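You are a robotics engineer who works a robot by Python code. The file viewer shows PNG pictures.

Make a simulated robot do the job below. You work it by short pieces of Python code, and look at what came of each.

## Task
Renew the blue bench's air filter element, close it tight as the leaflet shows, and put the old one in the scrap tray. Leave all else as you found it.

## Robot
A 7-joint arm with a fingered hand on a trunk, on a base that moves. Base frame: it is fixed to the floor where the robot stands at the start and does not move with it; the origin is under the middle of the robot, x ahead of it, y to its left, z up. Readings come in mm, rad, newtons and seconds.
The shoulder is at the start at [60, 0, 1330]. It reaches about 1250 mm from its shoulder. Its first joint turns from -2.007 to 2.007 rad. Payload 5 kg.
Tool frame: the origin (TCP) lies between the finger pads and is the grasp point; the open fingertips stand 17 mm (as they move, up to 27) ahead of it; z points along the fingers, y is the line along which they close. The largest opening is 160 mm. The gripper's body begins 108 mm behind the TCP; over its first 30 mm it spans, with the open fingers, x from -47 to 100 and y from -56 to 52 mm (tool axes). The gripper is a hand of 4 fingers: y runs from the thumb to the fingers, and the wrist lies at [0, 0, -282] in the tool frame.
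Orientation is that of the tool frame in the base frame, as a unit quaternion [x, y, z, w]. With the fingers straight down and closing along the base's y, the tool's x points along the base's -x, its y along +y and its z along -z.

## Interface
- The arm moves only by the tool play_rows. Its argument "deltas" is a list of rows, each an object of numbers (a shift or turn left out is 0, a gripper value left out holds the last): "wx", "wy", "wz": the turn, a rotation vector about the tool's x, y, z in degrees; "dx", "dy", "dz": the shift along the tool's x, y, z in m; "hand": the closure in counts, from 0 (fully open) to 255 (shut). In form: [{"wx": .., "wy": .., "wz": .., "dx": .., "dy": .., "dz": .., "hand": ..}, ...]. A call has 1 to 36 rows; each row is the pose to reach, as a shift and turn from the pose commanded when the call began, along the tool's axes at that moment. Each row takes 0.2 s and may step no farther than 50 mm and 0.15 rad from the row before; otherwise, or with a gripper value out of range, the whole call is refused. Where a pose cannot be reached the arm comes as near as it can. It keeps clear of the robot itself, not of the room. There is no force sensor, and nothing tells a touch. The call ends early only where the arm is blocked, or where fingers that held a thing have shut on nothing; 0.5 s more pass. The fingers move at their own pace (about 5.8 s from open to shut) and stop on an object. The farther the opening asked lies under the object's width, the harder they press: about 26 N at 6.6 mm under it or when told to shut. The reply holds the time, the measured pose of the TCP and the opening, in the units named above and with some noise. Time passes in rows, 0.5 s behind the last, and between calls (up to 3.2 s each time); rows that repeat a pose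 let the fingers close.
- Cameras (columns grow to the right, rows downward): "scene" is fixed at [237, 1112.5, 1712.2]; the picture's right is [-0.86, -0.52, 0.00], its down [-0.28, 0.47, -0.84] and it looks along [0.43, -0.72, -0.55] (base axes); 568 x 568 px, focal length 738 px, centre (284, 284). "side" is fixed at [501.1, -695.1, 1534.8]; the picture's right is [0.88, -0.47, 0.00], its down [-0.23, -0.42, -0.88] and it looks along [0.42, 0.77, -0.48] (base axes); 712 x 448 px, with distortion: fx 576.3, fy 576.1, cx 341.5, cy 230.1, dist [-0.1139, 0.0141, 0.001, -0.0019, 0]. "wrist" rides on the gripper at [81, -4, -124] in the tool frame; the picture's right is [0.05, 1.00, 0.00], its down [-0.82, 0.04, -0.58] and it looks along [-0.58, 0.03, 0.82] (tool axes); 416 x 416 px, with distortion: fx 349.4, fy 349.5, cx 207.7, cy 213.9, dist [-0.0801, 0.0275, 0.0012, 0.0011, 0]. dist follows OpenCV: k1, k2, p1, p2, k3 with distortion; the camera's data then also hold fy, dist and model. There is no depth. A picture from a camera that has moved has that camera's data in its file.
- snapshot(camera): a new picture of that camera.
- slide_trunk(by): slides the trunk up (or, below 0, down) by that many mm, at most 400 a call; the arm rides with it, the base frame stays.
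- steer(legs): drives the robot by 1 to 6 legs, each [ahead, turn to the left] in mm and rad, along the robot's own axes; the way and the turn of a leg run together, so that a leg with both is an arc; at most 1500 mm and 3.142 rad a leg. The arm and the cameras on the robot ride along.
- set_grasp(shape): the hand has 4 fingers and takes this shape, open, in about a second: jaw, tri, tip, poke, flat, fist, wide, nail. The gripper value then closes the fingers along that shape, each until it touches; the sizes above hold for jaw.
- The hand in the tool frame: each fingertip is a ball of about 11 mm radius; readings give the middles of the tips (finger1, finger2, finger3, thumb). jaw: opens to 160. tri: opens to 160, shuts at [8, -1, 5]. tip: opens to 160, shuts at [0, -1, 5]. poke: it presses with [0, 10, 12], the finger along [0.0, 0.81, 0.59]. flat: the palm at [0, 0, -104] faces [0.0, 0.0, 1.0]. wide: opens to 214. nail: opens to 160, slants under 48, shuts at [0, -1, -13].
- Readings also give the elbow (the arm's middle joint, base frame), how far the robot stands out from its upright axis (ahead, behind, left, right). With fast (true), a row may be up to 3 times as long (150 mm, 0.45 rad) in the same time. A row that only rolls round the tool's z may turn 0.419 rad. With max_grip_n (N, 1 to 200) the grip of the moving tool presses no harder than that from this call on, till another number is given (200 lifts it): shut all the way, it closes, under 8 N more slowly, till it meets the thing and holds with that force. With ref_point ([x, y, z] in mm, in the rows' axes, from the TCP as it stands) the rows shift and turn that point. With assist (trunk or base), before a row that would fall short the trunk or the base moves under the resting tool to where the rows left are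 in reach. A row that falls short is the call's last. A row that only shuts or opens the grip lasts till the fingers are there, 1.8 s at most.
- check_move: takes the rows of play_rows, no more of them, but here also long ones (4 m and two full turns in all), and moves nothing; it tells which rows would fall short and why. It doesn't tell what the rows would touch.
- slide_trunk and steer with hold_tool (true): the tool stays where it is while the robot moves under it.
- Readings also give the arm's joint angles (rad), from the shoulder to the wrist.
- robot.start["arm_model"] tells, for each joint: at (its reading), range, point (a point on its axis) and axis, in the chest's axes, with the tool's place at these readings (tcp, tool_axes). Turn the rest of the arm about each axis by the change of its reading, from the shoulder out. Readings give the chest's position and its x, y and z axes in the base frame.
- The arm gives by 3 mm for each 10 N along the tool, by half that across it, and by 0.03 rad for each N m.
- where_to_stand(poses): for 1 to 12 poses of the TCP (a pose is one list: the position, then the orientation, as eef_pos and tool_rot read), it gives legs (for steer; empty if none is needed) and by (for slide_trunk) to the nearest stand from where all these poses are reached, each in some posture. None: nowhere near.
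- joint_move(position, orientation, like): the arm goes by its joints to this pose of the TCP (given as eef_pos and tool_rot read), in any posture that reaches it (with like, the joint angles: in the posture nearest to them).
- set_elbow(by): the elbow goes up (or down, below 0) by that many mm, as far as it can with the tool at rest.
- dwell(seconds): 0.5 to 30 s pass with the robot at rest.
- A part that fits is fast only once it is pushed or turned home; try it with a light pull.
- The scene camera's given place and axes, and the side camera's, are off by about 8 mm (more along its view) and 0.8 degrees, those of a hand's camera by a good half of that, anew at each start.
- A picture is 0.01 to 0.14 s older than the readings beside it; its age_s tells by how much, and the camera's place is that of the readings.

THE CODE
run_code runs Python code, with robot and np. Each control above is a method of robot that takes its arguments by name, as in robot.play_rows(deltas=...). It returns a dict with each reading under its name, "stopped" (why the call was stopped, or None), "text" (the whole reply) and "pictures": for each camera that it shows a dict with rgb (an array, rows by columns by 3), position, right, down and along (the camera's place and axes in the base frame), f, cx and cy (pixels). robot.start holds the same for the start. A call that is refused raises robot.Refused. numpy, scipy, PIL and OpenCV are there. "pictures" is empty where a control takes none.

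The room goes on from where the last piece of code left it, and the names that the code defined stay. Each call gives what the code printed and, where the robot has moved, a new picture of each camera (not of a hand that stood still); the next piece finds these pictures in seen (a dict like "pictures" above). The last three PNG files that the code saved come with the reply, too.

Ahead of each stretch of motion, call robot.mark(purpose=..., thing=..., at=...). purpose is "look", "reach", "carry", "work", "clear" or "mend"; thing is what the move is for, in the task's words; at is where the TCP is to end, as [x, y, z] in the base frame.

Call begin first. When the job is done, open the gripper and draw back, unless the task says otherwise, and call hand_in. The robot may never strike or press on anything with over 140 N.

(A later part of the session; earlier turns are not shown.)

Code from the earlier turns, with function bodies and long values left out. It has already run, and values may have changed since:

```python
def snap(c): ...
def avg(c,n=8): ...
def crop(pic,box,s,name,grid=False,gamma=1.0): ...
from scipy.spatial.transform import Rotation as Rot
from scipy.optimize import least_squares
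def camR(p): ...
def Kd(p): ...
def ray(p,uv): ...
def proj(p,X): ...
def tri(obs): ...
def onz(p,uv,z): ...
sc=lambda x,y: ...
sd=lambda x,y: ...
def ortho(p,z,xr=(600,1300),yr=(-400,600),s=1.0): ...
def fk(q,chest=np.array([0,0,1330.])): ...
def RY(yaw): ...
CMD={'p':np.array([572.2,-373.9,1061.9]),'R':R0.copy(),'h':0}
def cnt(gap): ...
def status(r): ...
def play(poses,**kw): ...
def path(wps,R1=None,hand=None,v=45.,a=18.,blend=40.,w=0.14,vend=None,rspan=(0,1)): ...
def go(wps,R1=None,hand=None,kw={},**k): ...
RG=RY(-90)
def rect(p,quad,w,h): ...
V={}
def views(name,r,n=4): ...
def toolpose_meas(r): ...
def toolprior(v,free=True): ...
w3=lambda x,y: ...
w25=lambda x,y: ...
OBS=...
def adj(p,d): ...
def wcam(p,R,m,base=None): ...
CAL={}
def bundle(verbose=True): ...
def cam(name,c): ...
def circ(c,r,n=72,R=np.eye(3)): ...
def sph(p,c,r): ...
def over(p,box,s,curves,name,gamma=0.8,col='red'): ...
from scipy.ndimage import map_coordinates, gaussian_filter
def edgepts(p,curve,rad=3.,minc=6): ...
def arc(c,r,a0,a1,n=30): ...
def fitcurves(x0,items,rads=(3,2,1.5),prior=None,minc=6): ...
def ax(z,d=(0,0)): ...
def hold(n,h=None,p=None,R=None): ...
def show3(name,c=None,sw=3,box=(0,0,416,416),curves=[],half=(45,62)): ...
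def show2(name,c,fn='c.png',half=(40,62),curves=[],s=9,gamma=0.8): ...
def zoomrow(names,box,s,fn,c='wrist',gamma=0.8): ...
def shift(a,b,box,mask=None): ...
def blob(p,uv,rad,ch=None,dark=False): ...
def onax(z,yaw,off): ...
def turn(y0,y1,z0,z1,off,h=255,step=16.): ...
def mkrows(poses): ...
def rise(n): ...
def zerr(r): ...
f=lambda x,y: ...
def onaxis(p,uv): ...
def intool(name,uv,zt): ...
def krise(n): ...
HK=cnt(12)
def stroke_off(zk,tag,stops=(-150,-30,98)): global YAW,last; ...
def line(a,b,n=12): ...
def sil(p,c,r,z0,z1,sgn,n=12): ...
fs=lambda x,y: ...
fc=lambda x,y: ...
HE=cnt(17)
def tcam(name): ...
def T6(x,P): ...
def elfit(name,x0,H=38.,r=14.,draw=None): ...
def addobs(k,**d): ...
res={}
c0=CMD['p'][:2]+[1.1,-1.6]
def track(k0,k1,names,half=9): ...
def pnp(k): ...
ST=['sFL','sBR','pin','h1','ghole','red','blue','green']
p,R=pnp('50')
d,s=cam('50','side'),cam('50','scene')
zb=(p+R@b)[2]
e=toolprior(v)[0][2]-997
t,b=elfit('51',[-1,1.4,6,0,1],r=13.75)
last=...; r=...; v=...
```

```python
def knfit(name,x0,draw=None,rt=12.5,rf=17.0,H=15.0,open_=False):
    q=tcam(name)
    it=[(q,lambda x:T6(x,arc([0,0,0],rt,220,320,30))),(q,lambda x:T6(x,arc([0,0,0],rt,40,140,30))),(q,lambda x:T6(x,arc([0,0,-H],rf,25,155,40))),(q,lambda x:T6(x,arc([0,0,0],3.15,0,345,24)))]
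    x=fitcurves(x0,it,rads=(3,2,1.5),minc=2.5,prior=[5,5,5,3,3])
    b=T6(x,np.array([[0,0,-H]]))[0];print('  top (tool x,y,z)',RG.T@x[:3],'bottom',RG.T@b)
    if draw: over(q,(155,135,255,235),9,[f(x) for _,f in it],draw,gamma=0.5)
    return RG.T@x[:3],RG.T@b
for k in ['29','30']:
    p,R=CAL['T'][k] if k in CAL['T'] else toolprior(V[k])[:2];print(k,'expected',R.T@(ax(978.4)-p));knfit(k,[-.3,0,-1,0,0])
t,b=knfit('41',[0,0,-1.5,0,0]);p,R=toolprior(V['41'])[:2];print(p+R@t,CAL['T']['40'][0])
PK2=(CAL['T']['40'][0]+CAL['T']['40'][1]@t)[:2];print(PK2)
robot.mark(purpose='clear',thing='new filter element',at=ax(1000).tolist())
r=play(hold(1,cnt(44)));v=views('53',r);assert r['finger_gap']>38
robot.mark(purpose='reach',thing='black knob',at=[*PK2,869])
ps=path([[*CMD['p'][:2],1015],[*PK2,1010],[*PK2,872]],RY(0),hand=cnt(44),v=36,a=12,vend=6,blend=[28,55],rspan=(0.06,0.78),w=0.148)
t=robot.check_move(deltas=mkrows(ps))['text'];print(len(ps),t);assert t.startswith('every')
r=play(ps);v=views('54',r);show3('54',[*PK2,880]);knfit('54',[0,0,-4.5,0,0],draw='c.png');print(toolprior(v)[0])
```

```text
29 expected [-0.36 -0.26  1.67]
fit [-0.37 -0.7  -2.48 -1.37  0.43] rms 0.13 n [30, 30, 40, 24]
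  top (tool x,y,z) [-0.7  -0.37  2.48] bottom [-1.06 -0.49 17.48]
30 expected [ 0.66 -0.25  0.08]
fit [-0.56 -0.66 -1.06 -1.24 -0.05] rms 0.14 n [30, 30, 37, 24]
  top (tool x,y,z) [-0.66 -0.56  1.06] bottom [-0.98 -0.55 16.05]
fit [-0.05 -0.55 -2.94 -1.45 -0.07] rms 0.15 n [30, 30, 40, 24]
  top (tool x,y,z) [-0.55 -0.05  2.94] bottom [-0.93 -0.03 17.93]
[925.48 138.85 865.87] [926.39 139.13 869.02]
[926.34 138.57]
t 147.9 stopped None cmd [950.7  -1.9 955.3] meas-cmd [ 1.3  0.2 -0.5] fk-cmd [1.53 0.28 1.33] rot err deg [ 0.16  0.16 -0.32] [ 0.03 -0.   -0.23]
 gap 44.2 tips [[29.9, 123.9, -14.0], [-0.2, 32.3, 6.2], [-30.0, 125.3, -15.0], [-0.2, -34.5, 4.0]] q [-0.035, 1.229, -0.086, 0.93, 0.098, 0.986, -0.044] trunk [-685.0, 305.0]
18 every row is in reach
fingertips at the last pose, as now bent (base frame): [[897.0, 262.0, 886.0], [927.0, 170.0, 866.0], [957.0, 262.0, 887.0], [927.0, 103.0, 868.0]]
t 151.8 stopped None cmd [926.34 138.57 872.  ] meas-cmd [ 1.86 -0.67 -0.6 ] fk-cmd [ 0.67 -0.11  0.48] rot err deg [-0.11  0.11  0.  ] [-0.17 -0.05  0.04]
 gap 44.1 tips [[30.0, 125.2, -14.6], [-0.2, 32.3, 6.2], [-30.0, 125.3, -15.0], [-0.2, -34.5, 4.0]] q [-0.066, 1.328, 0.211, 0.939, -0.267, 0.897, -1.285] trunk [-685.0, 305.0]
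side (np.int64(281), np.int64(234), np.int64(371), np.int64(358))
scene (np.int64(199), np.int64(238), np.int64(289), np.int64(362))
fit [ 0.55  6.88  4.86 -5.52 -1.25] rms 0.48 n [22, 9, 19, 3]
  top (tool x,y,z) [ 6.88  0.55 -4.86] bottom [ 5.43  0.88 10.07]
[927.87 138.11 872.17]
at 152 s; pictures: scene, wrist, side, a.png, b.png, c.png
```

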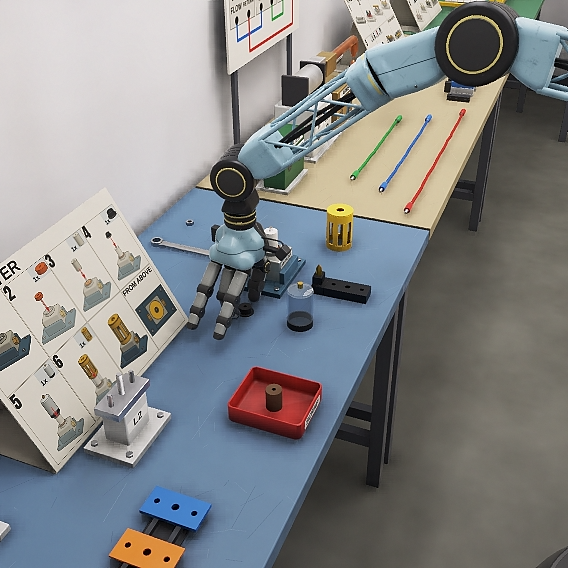

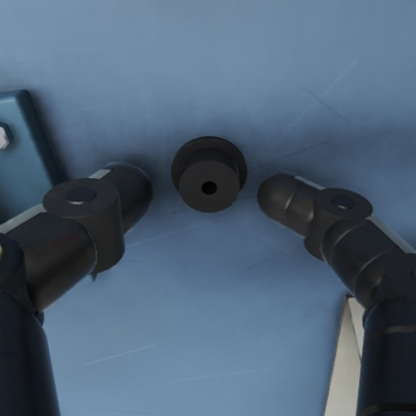

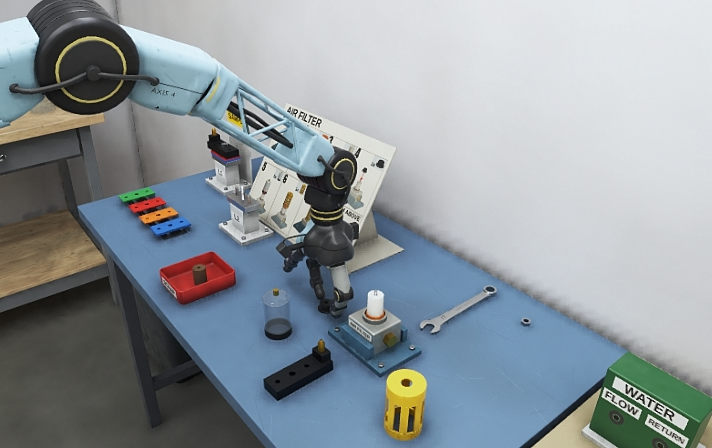

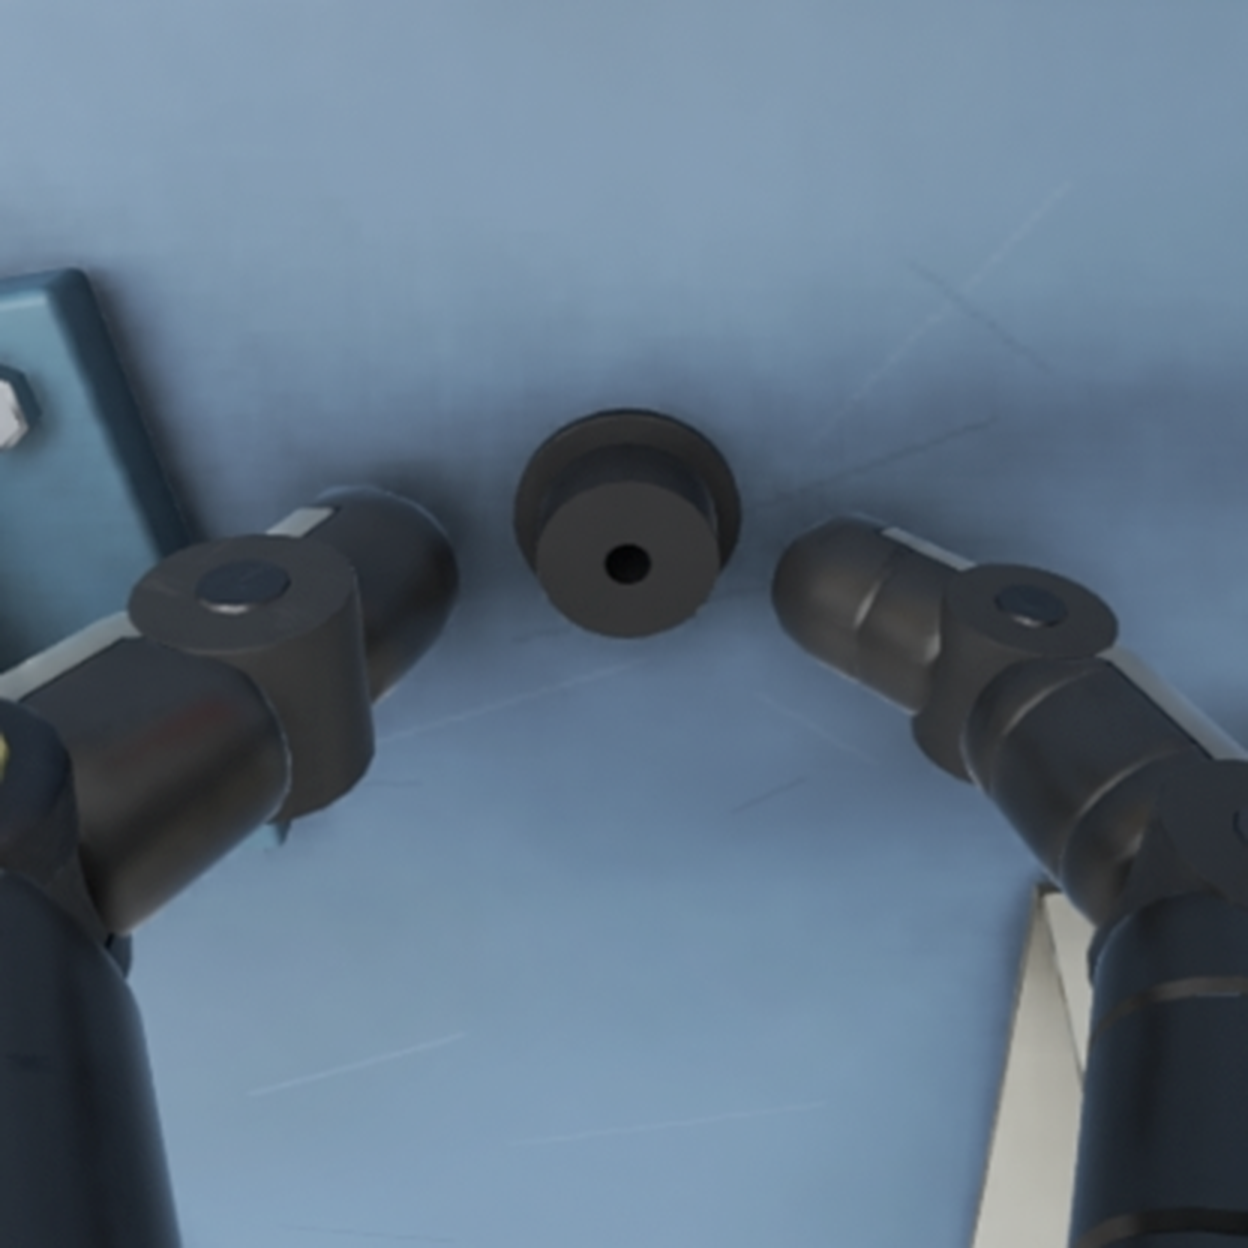

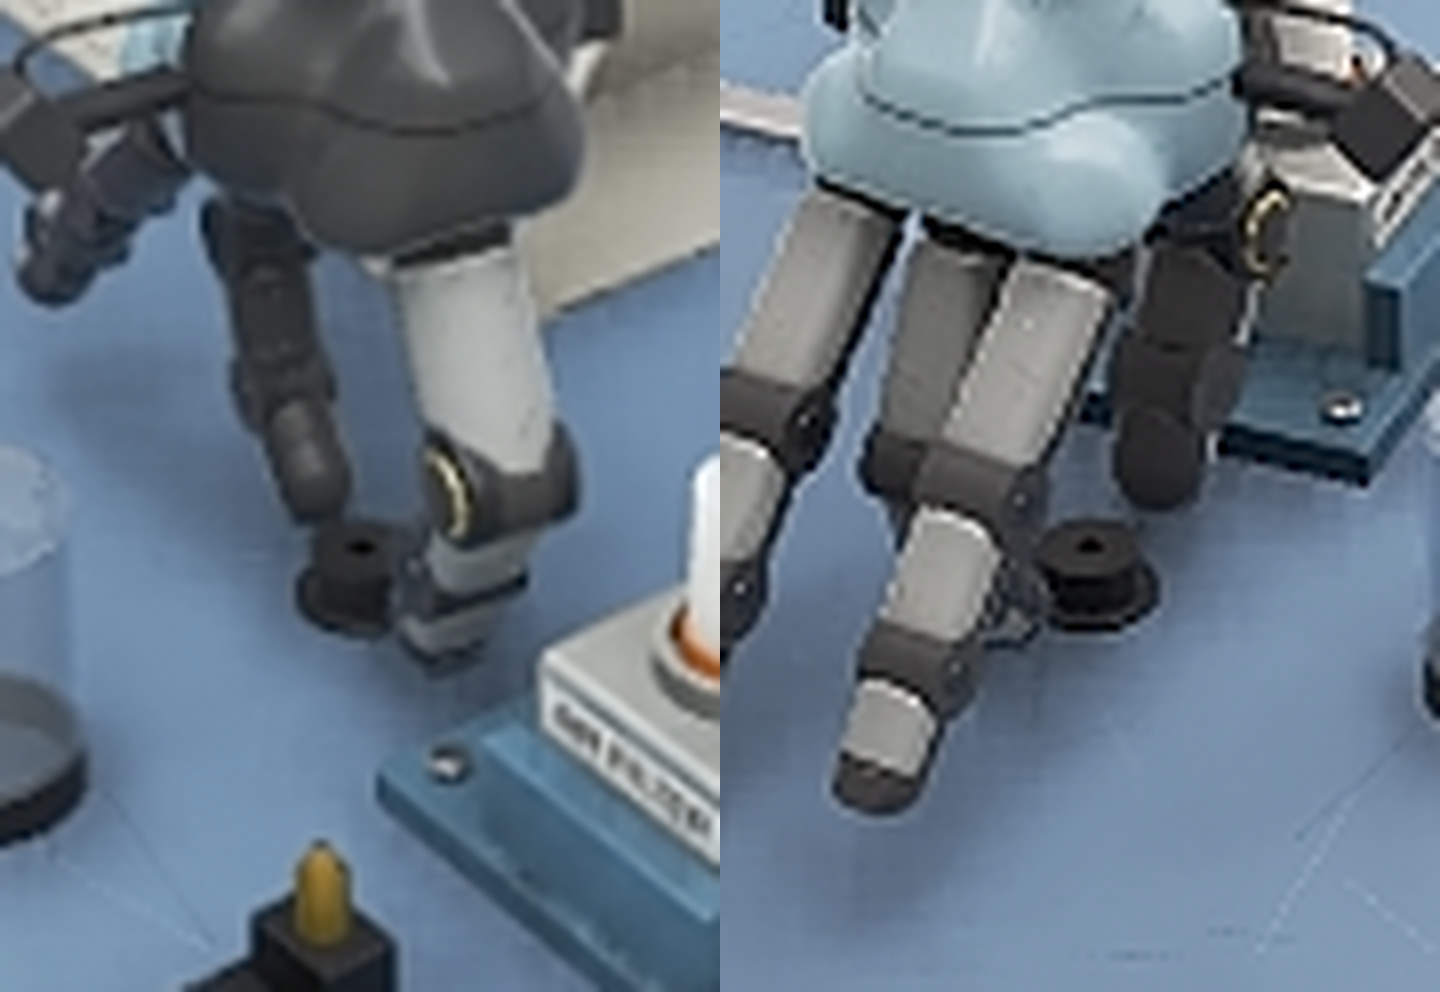

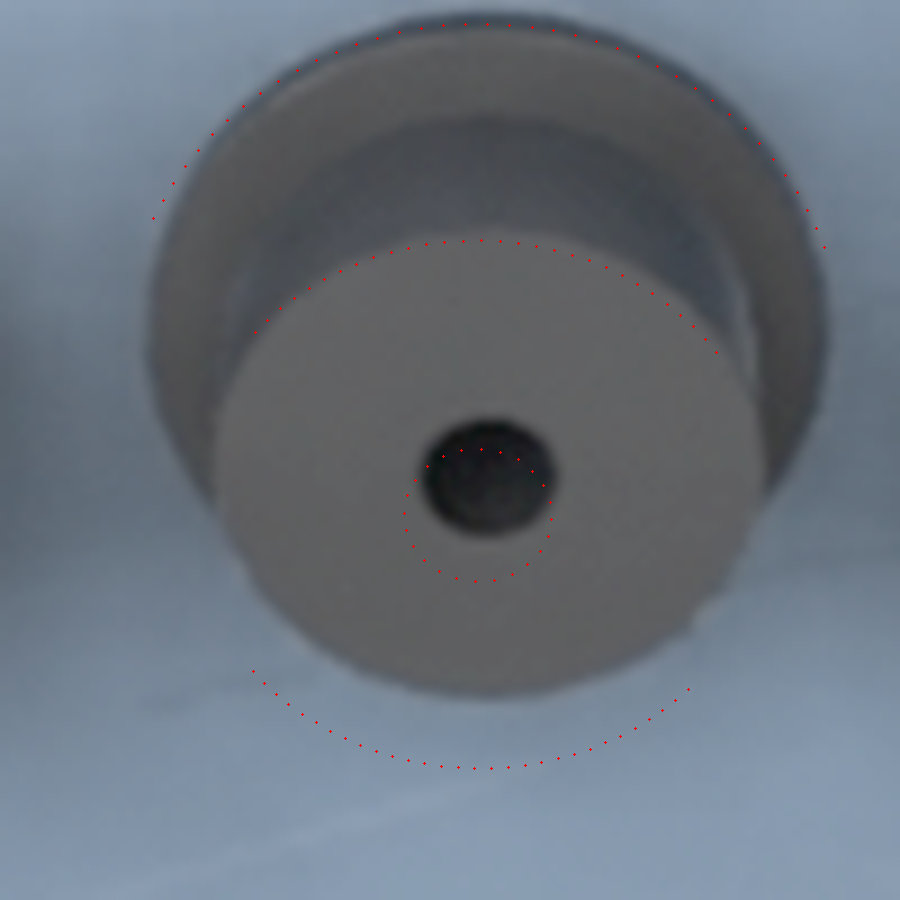

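```python
h=intool('54',w3(628,564),5.2);print(h)
KN=dict(rt=12.42,rf=16.85,H=14.6)
for k,x0 in [('29',[-.3,0,-1.5,0,0]),('30',[-.3,0,-.3,0,0]),('41',[0,0,-2,0,0])]: knfit(k,x0,**KN)
t,b=knfit('54',[h[1],h[0],-5.2,0,0],draw='c.png',**KN)
p1=CMD['p']+CMD['R']@np.array([t[0]-0.2,t[1],0]);p1[2]=868.3;print(p1)
R1=RY(0)
r=play([(p1,R1,cnt(38)),(p1,R1,cnt(34)),(p1,R1,HK)]);v=views('55',r);print(toolprior(v)[0]);knfit('55',[0,0,-1.5,0,0],draw='c.png',**KN);show3('55',[*PK2,880])
```

```text
[2.86 1.25 5.2 ]
fit [-0.39  0.08 -1.25 -0.91  0.45] rms 0.14 n [30, 30, 40, 24]
  top (tool x,y,z) [ 0.08 -0.39  1.25] bottom [-0.15 -0.51 15.85]
fit [-0.59  0.12  0.17 -0.77 -0.02] rms 0.14 n [30, 30, 36, 24]
  top (tool x,y,z) [ 0.12 -0.59 -0.17] bottom [-0.07 -0.58 14.43]
fit [-0.08  0.23 -1.69 -0.97 -0.03] rms 0.14 n [30, 30, 40, 24]
  top (tool x,y,z) [ 0.23 -0.08  1.69] bottom [-0.02 -0.07 16.29]
fit [ 1.22  3.23 -4.56 -1.02 -0.14] rms 0.15 n [30, 30, 40, 24]
  top (tool x,y,z) [3.23 1.22 4.56] bottom [ 2.97  1.25 19.16]
[923.31 139.79 868.3 ]
t 153.2 stopped None cmd [923.31 139.79 868.3 ] meas-cmd [ 0.49 -0.79 -1.1 ] fk-cmd [-0.18 -1.25 -0.21] rot err deg [-0.11  0.11  0.  ] [-0.15 -0.05 -0.03]
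 gap 28.2 tips [[30.9, 105.6, -1.8], [-0.7, 19.5, 3.6], [-29.6, 106.9, -2.4], [-0.4, -23.0, 2.3]] q [-0.066, 1.326, 0.209, 0.955, -0.267, 0.883, -1.281] trunk [-685.0, 305.0]
[923.82 138.31 867.82]
fit [-1.06 -0.47 -0.35 -0.88  0.88] rms 0.14 n [30, 30, 40, 24]
  top (tool x,y,z) [-0.47 -1.06  0.35] bottom [-0.7  -1.29 14.95]
side (np.int64(281), np.int64(234), np.int64(371), np.int64(358))
scene (np.int64(199), np.int64(238), np.int64(289), np.int64(362))
at 153 s; pictures: scene, wrist, side, c.png, a.png, b.png
```

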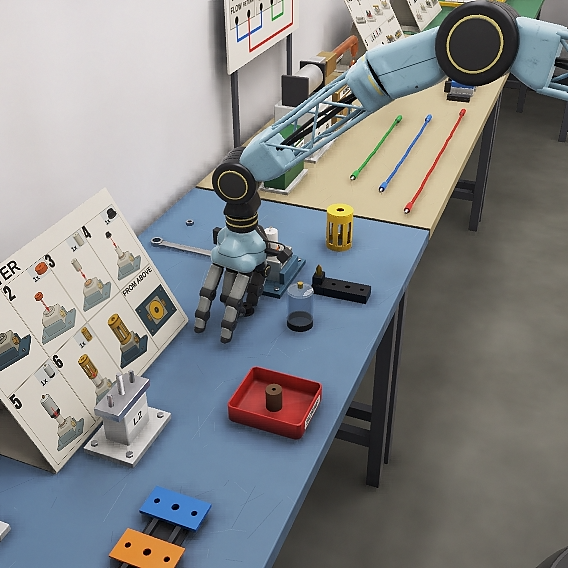

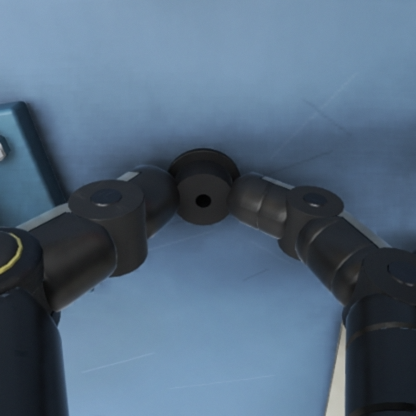

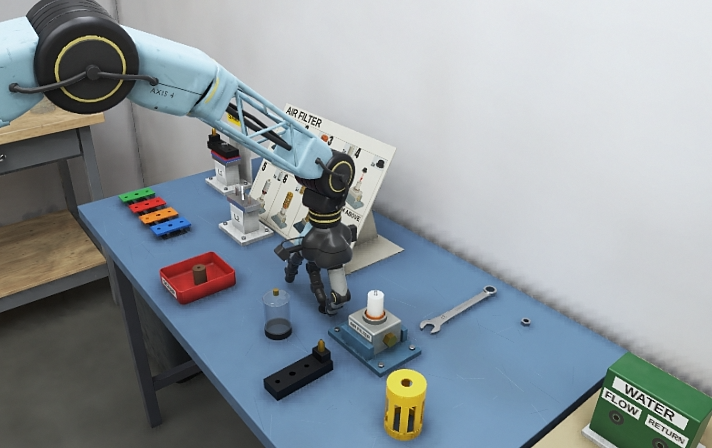

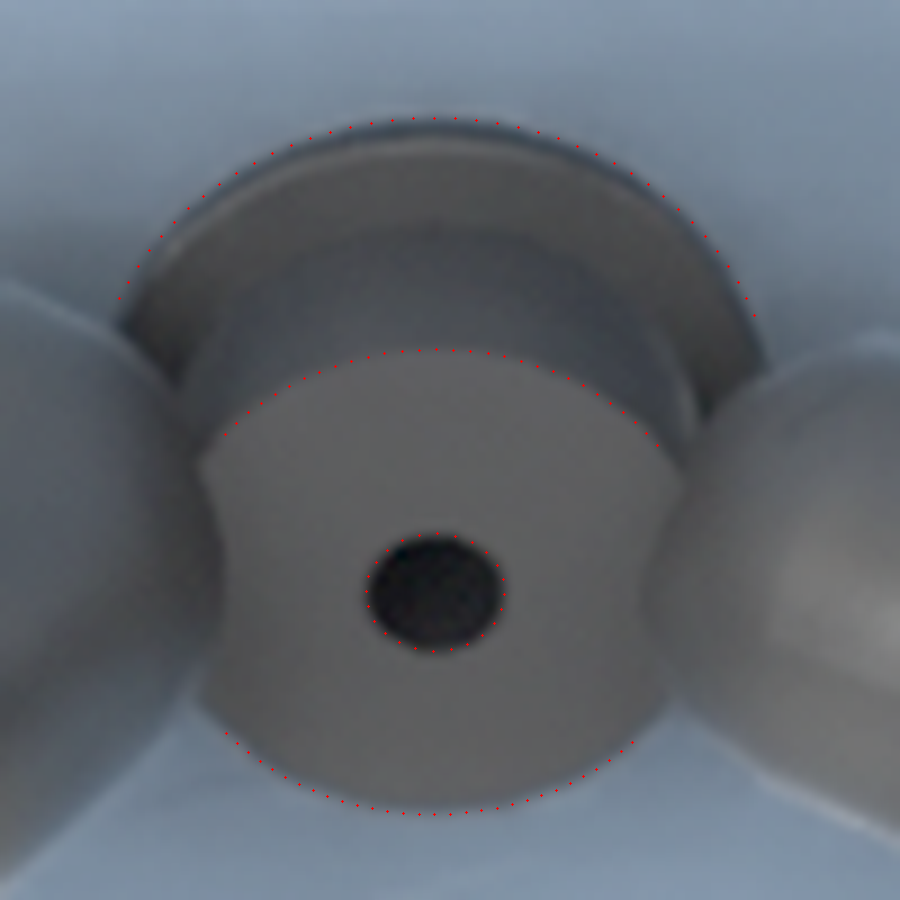

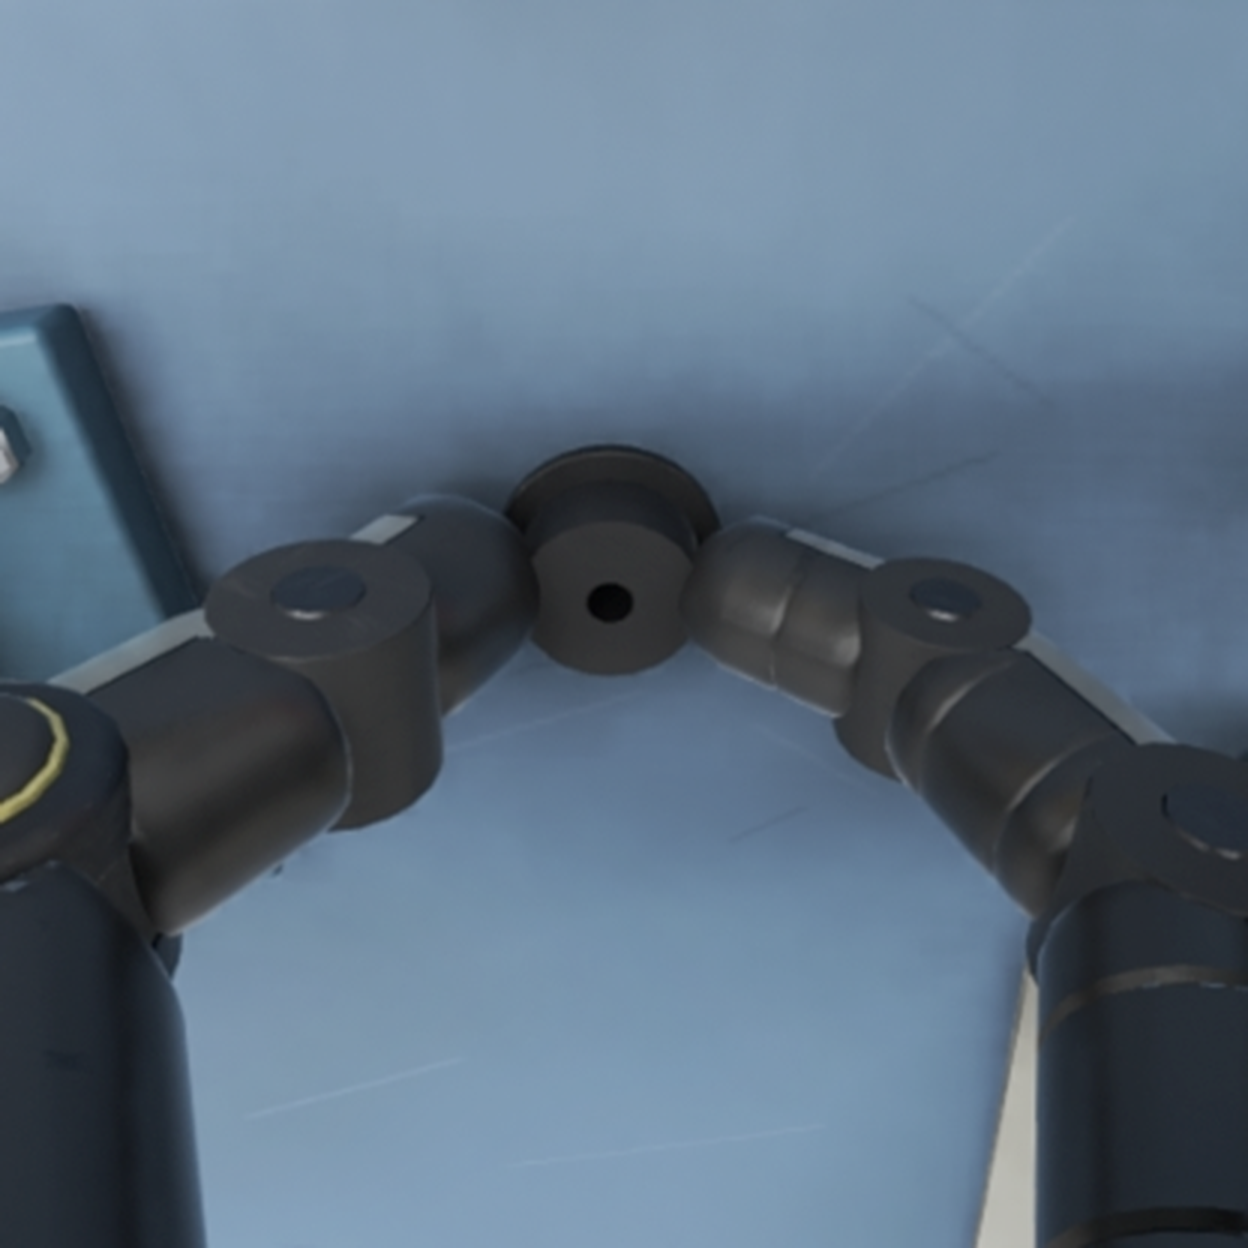

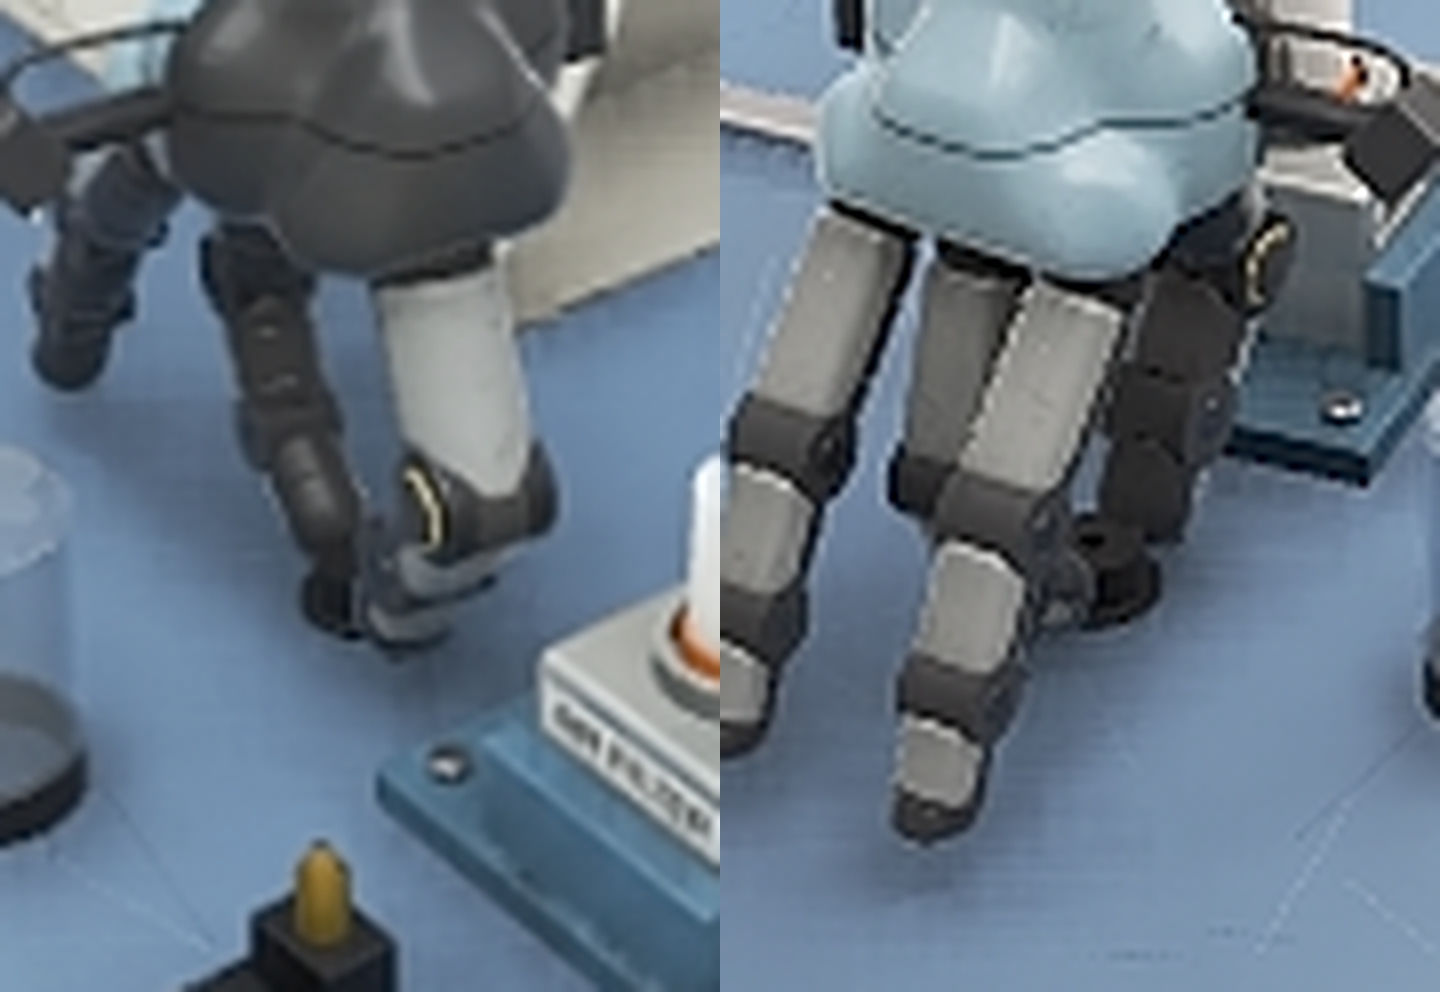

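```python
AX=np.array([949.95,-0.5])
tgt=onax(993,95,(-0.5,-1.1))
robot.mark(purpose='carry',thing='black knob',at=onax(980,95,(-0.5,-1.1))[0].tolist())
ps=path([[*p1[:2],1025],[*tgt[0][:2],1025],tgt[0]],tgt[1],hand=HK,v=36,a=9,vend=5,blend=[55,25],rspan=(0.24,0.93),w=0.148)
t=robot.check_move(deltas=mkrows(ps))['text'];print(len(ps),t);assert t.startswith('every')
r=play(ps);v=views('56',r);show3('56',ax(965))
ST2=['sFR','sBR','pin','h1'];track('29','56',ST2,half=6);p,R=pnp('56');t,b=knfit('56',[-1,-.4,-.5,-1,0],draw='c.png',**KN);print(p+R@t,p+R@b)
t0,b0=knfit('29',[-.3,0,-1.5,-1,0],**KN);p0,R0_=CAL['T']['29'];print('ref',p0+R0_@t0,p0+R0_@b0)
```

```text
19 every row is in reach
fingertips at the last pose, as now bent (base frame): [[846.0, -40.0, 995.0], [930.0, -3.0, 989.0], [840.0, 19.0, 995.0], [972.0, 1.0, 991.0]]
t 157.5 stopped None cmd [948.9   -1.09 993.  ] meas-cmd [-0.6   0.09 -0.8 ] fk-cmd [-0.06 -0.22  0.41] rot err deg [ 0.08  0.08 -0.3 ] [ 0.07  0.12 -0.27]
 gap 28.0 tips [[29.7, 95.2, 3.9], [-0.7, 19.5, 3.6], [-30.0, 95.1, 3.8], [-0.4, -23.0, 2.3]] q [0.229, 1.229, 0.529, 0.962, -0.569, 1.077, -2.964] trunk [-685.0, 305.0]
side (np.int64(330), np.int64(231), np.int64(420), np.int64(355))
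scene (np.int64(225), np.int64(167), np.int64(315), np.int64(291))
sFR [0.61 0.96] 2.2; sBR [0.86 0.82] 1.6; pin [0.45 0.86] 8.4; h1 [0.28 0.5 ] 4.7; 
56 hand [949.3   -1.94 993.4 ] hand-cmd [ 0.4  -0.85  0.4 ] 4
fit [-1.   -0.63 -0.67 -0.91  1.03] rms 0.17 n [30, 30, 40, 24]
  top (tool x,y,z) [-0.63 -1.    0.67] bottom [-0.86 -1.26 15.27]
[950.24  -1.23 992.72] [950.46  -0.97 978.13]
fit [-0.4   0.08 -1.26 -0.91  0.44] rms 0.15 n [30, 30, 40, 24]
  top (tool x,y,z) [ 0.08 -0.4   1.26] bottom [-0.16 -0.51 15.85]
ref [950.08  -0.73 978.82] [950.09  -0.48 964.22]
at 157 s; pictures: scene, wrist, side, a.png, b.png, c.png
```

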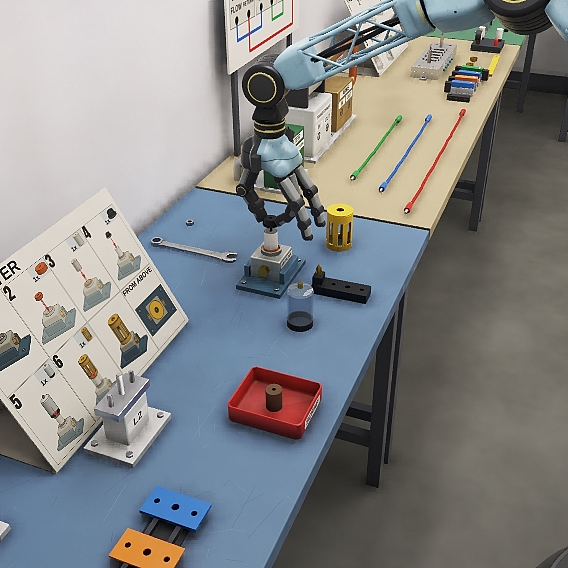

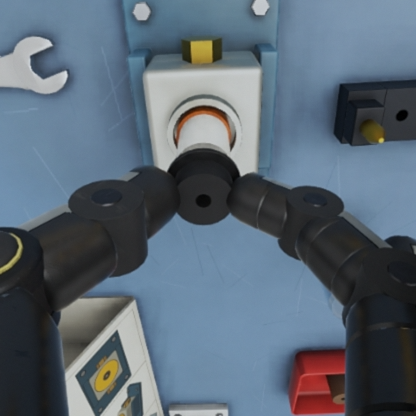

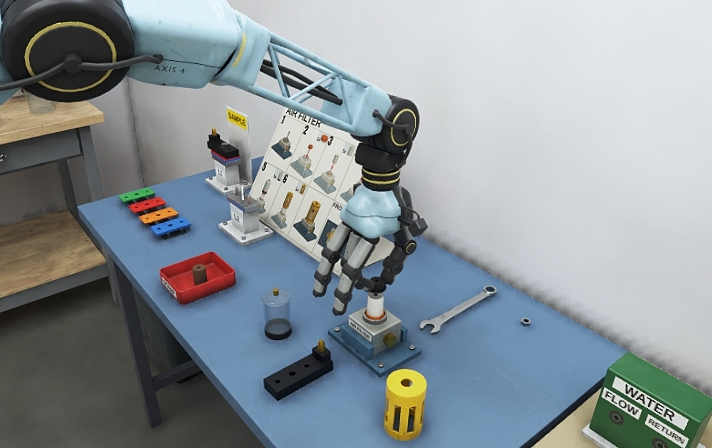

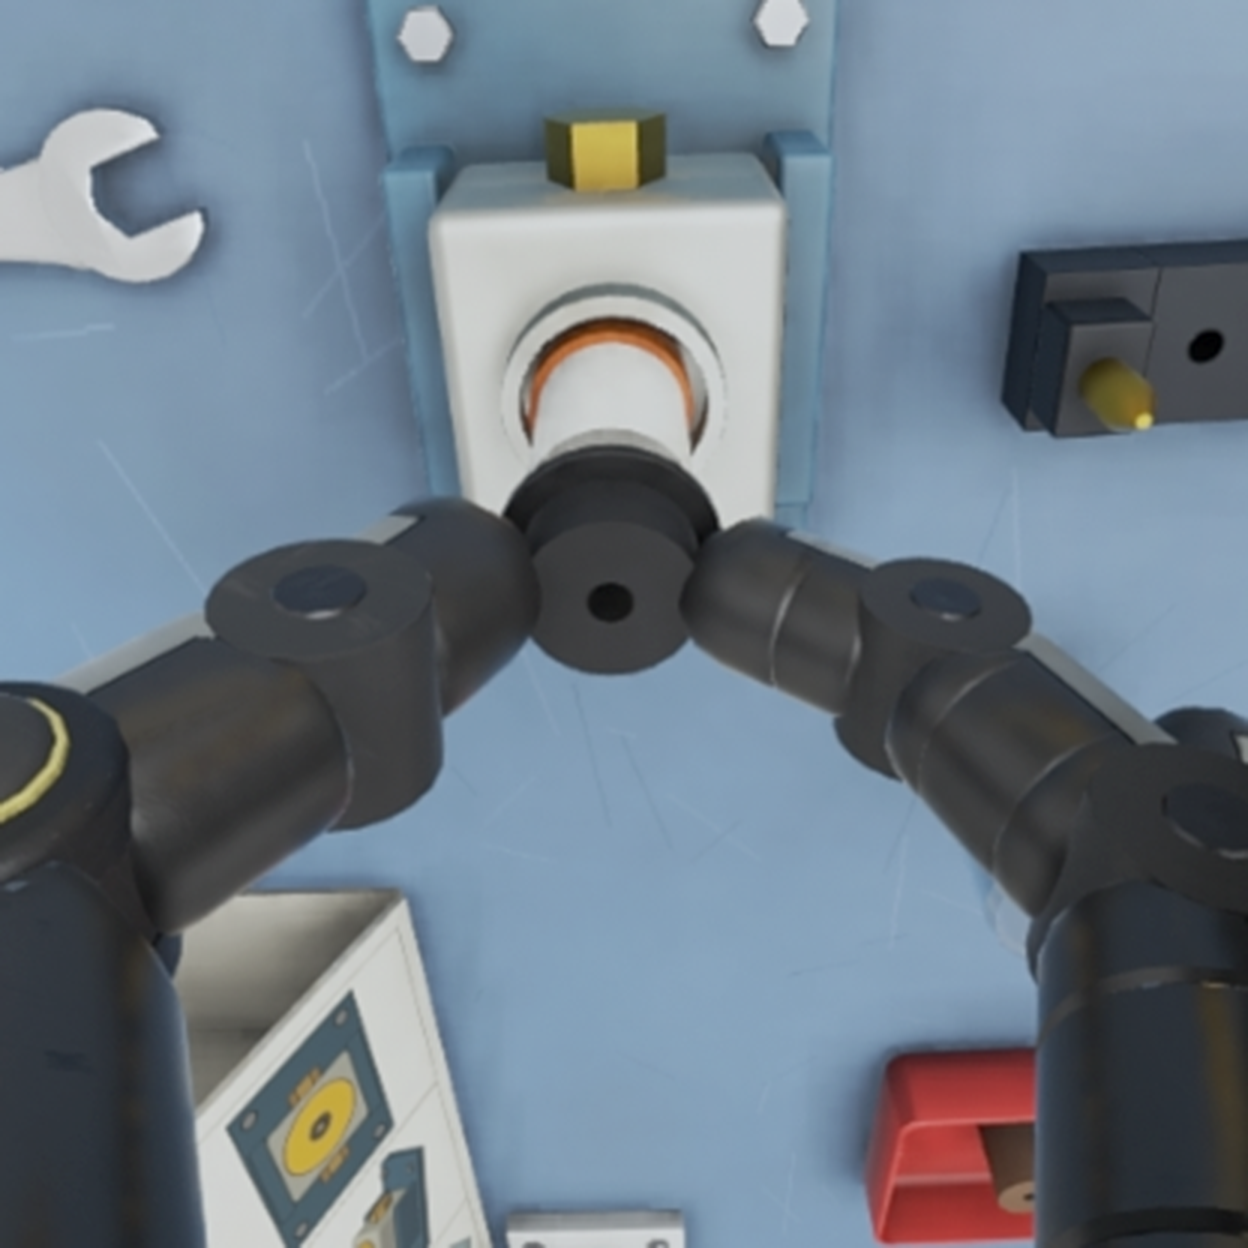

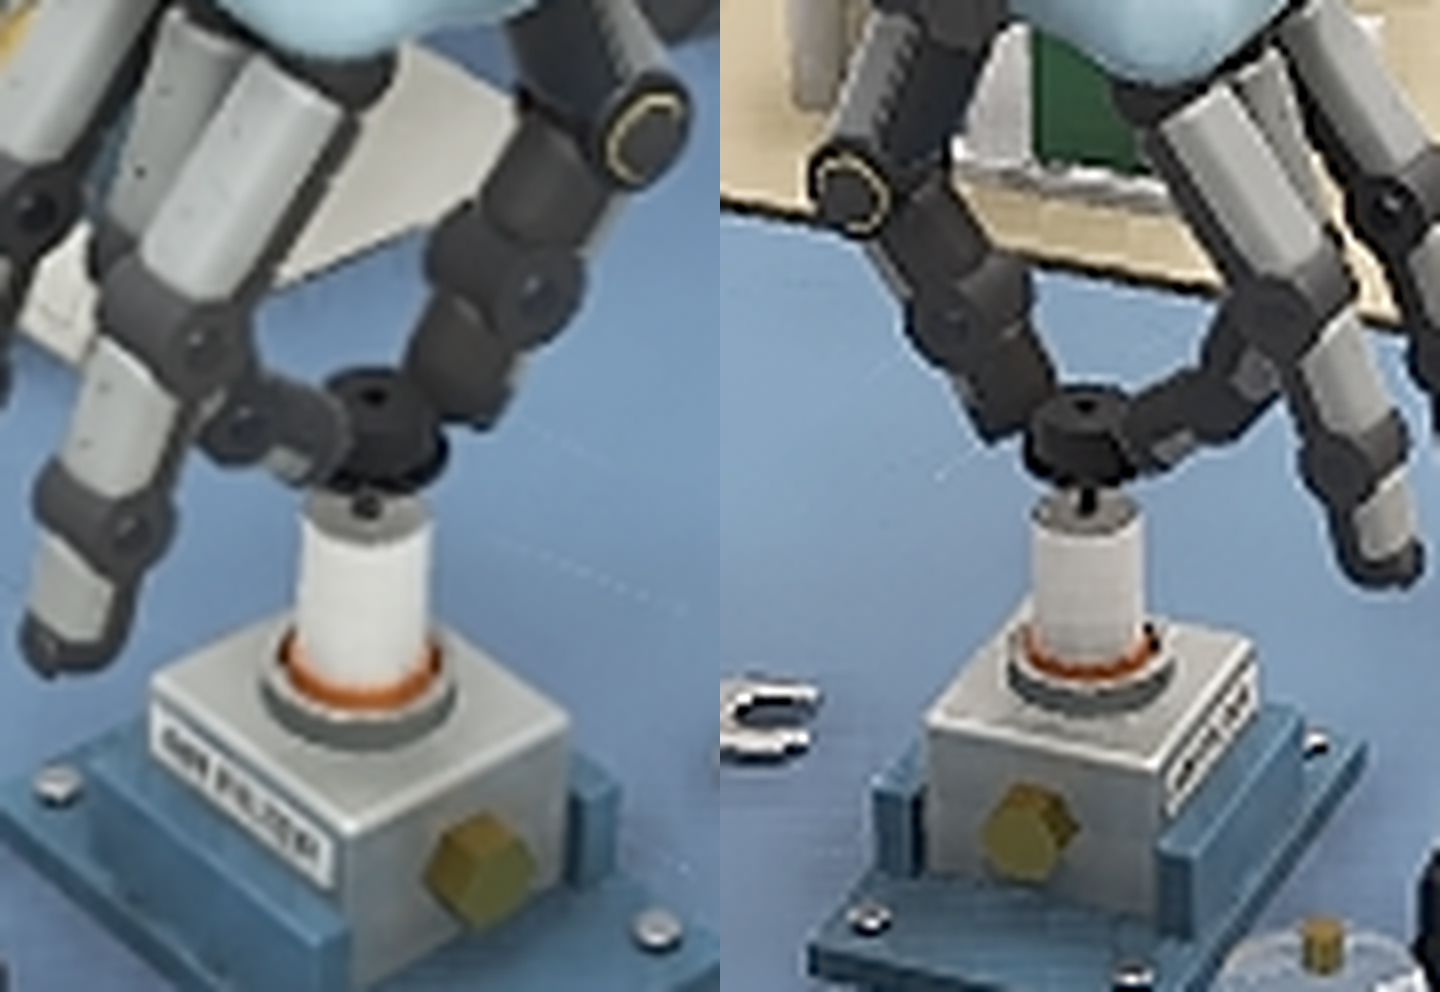

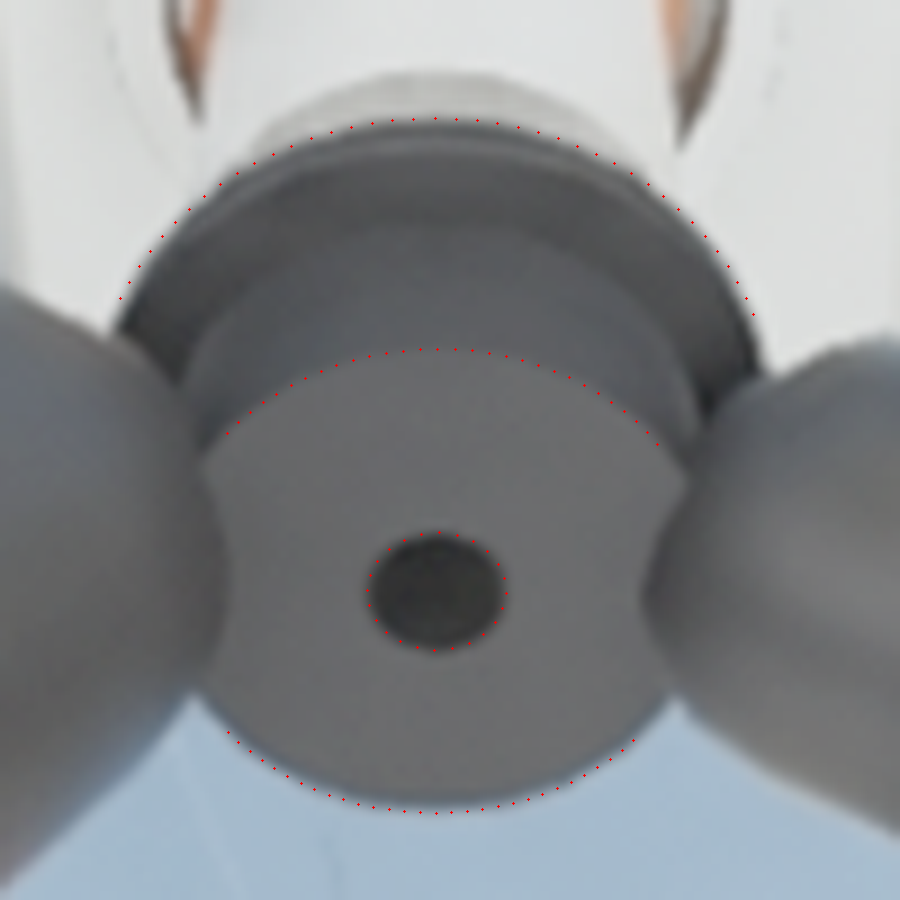

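```python
c0=CMD['p'][:2]+[-0.3,0.45]
r=play([([*c0,z],RY(95),HK) for z in (991,988.5,986.5,985,983.5,982,980.7,979.7)]);v=views('57',r)
def kstate(k,ref='29',st=ST2,x0=[-1,-.4,-.5,-1,0]):
    track(ref,k,st,half=6);p,R=pnp(k);t,b=knfit(k,x0,**KN);print('knob top',p+R@t,'bottom',p+R@b);return p+R@t
kstate('57');show3('57',ax(960))
```

```text
t 159.1 stopped None cmd [948.6   -0.64 979.7 ] meas-cmd [-0.4   0.04  0.7 ] fk-cmd [0.15 0.31 1.21] rot err deg [ 0.08  0.08 -0.3 ] [ 0.02  0.12 -0.16]
 gap 28.1 tips [[29.7, 95.2, 3.9], [-0.7, 19.5, 3.6], [-30.0, 95.1, 3.8], [-0.4, -23.0, 2.3]] q [0.225, 1.244, 0.524, 0.958, -0.572, 1.065, -2.964] trunk [-685.0, 305.0]
sFR [0.46 1.01] 1.9; sBR [0.69 0.7 ] 1.4; pin [0.38 0.54] 4.5; h1 [0.27 0.44] 3.3; 
57 hand [948.82  -1.16 981.31] hand-cmd [ 0.23 -0.51  1.61] 4
fit [-1.3  -0.81 -0.74 -1.19  0.04] rms 0.15 n [30, 30, 40, 24]
  top (tool x,y,z) [-0.81 -1.3   0.74] bottom [-1.11 -1.31 15.33]
knob top [950.05  -0.24 980.57] bottom [950.01   0.07 965.97]
side (np.int64(330), np.int64(233), np.int64(420), np.int64(357))
scene (np.int64(226), np.int64(169), np.int64(316), np.int64(293))
at 159 s; pictures: scene, wrist, side, a.png, b.png
```

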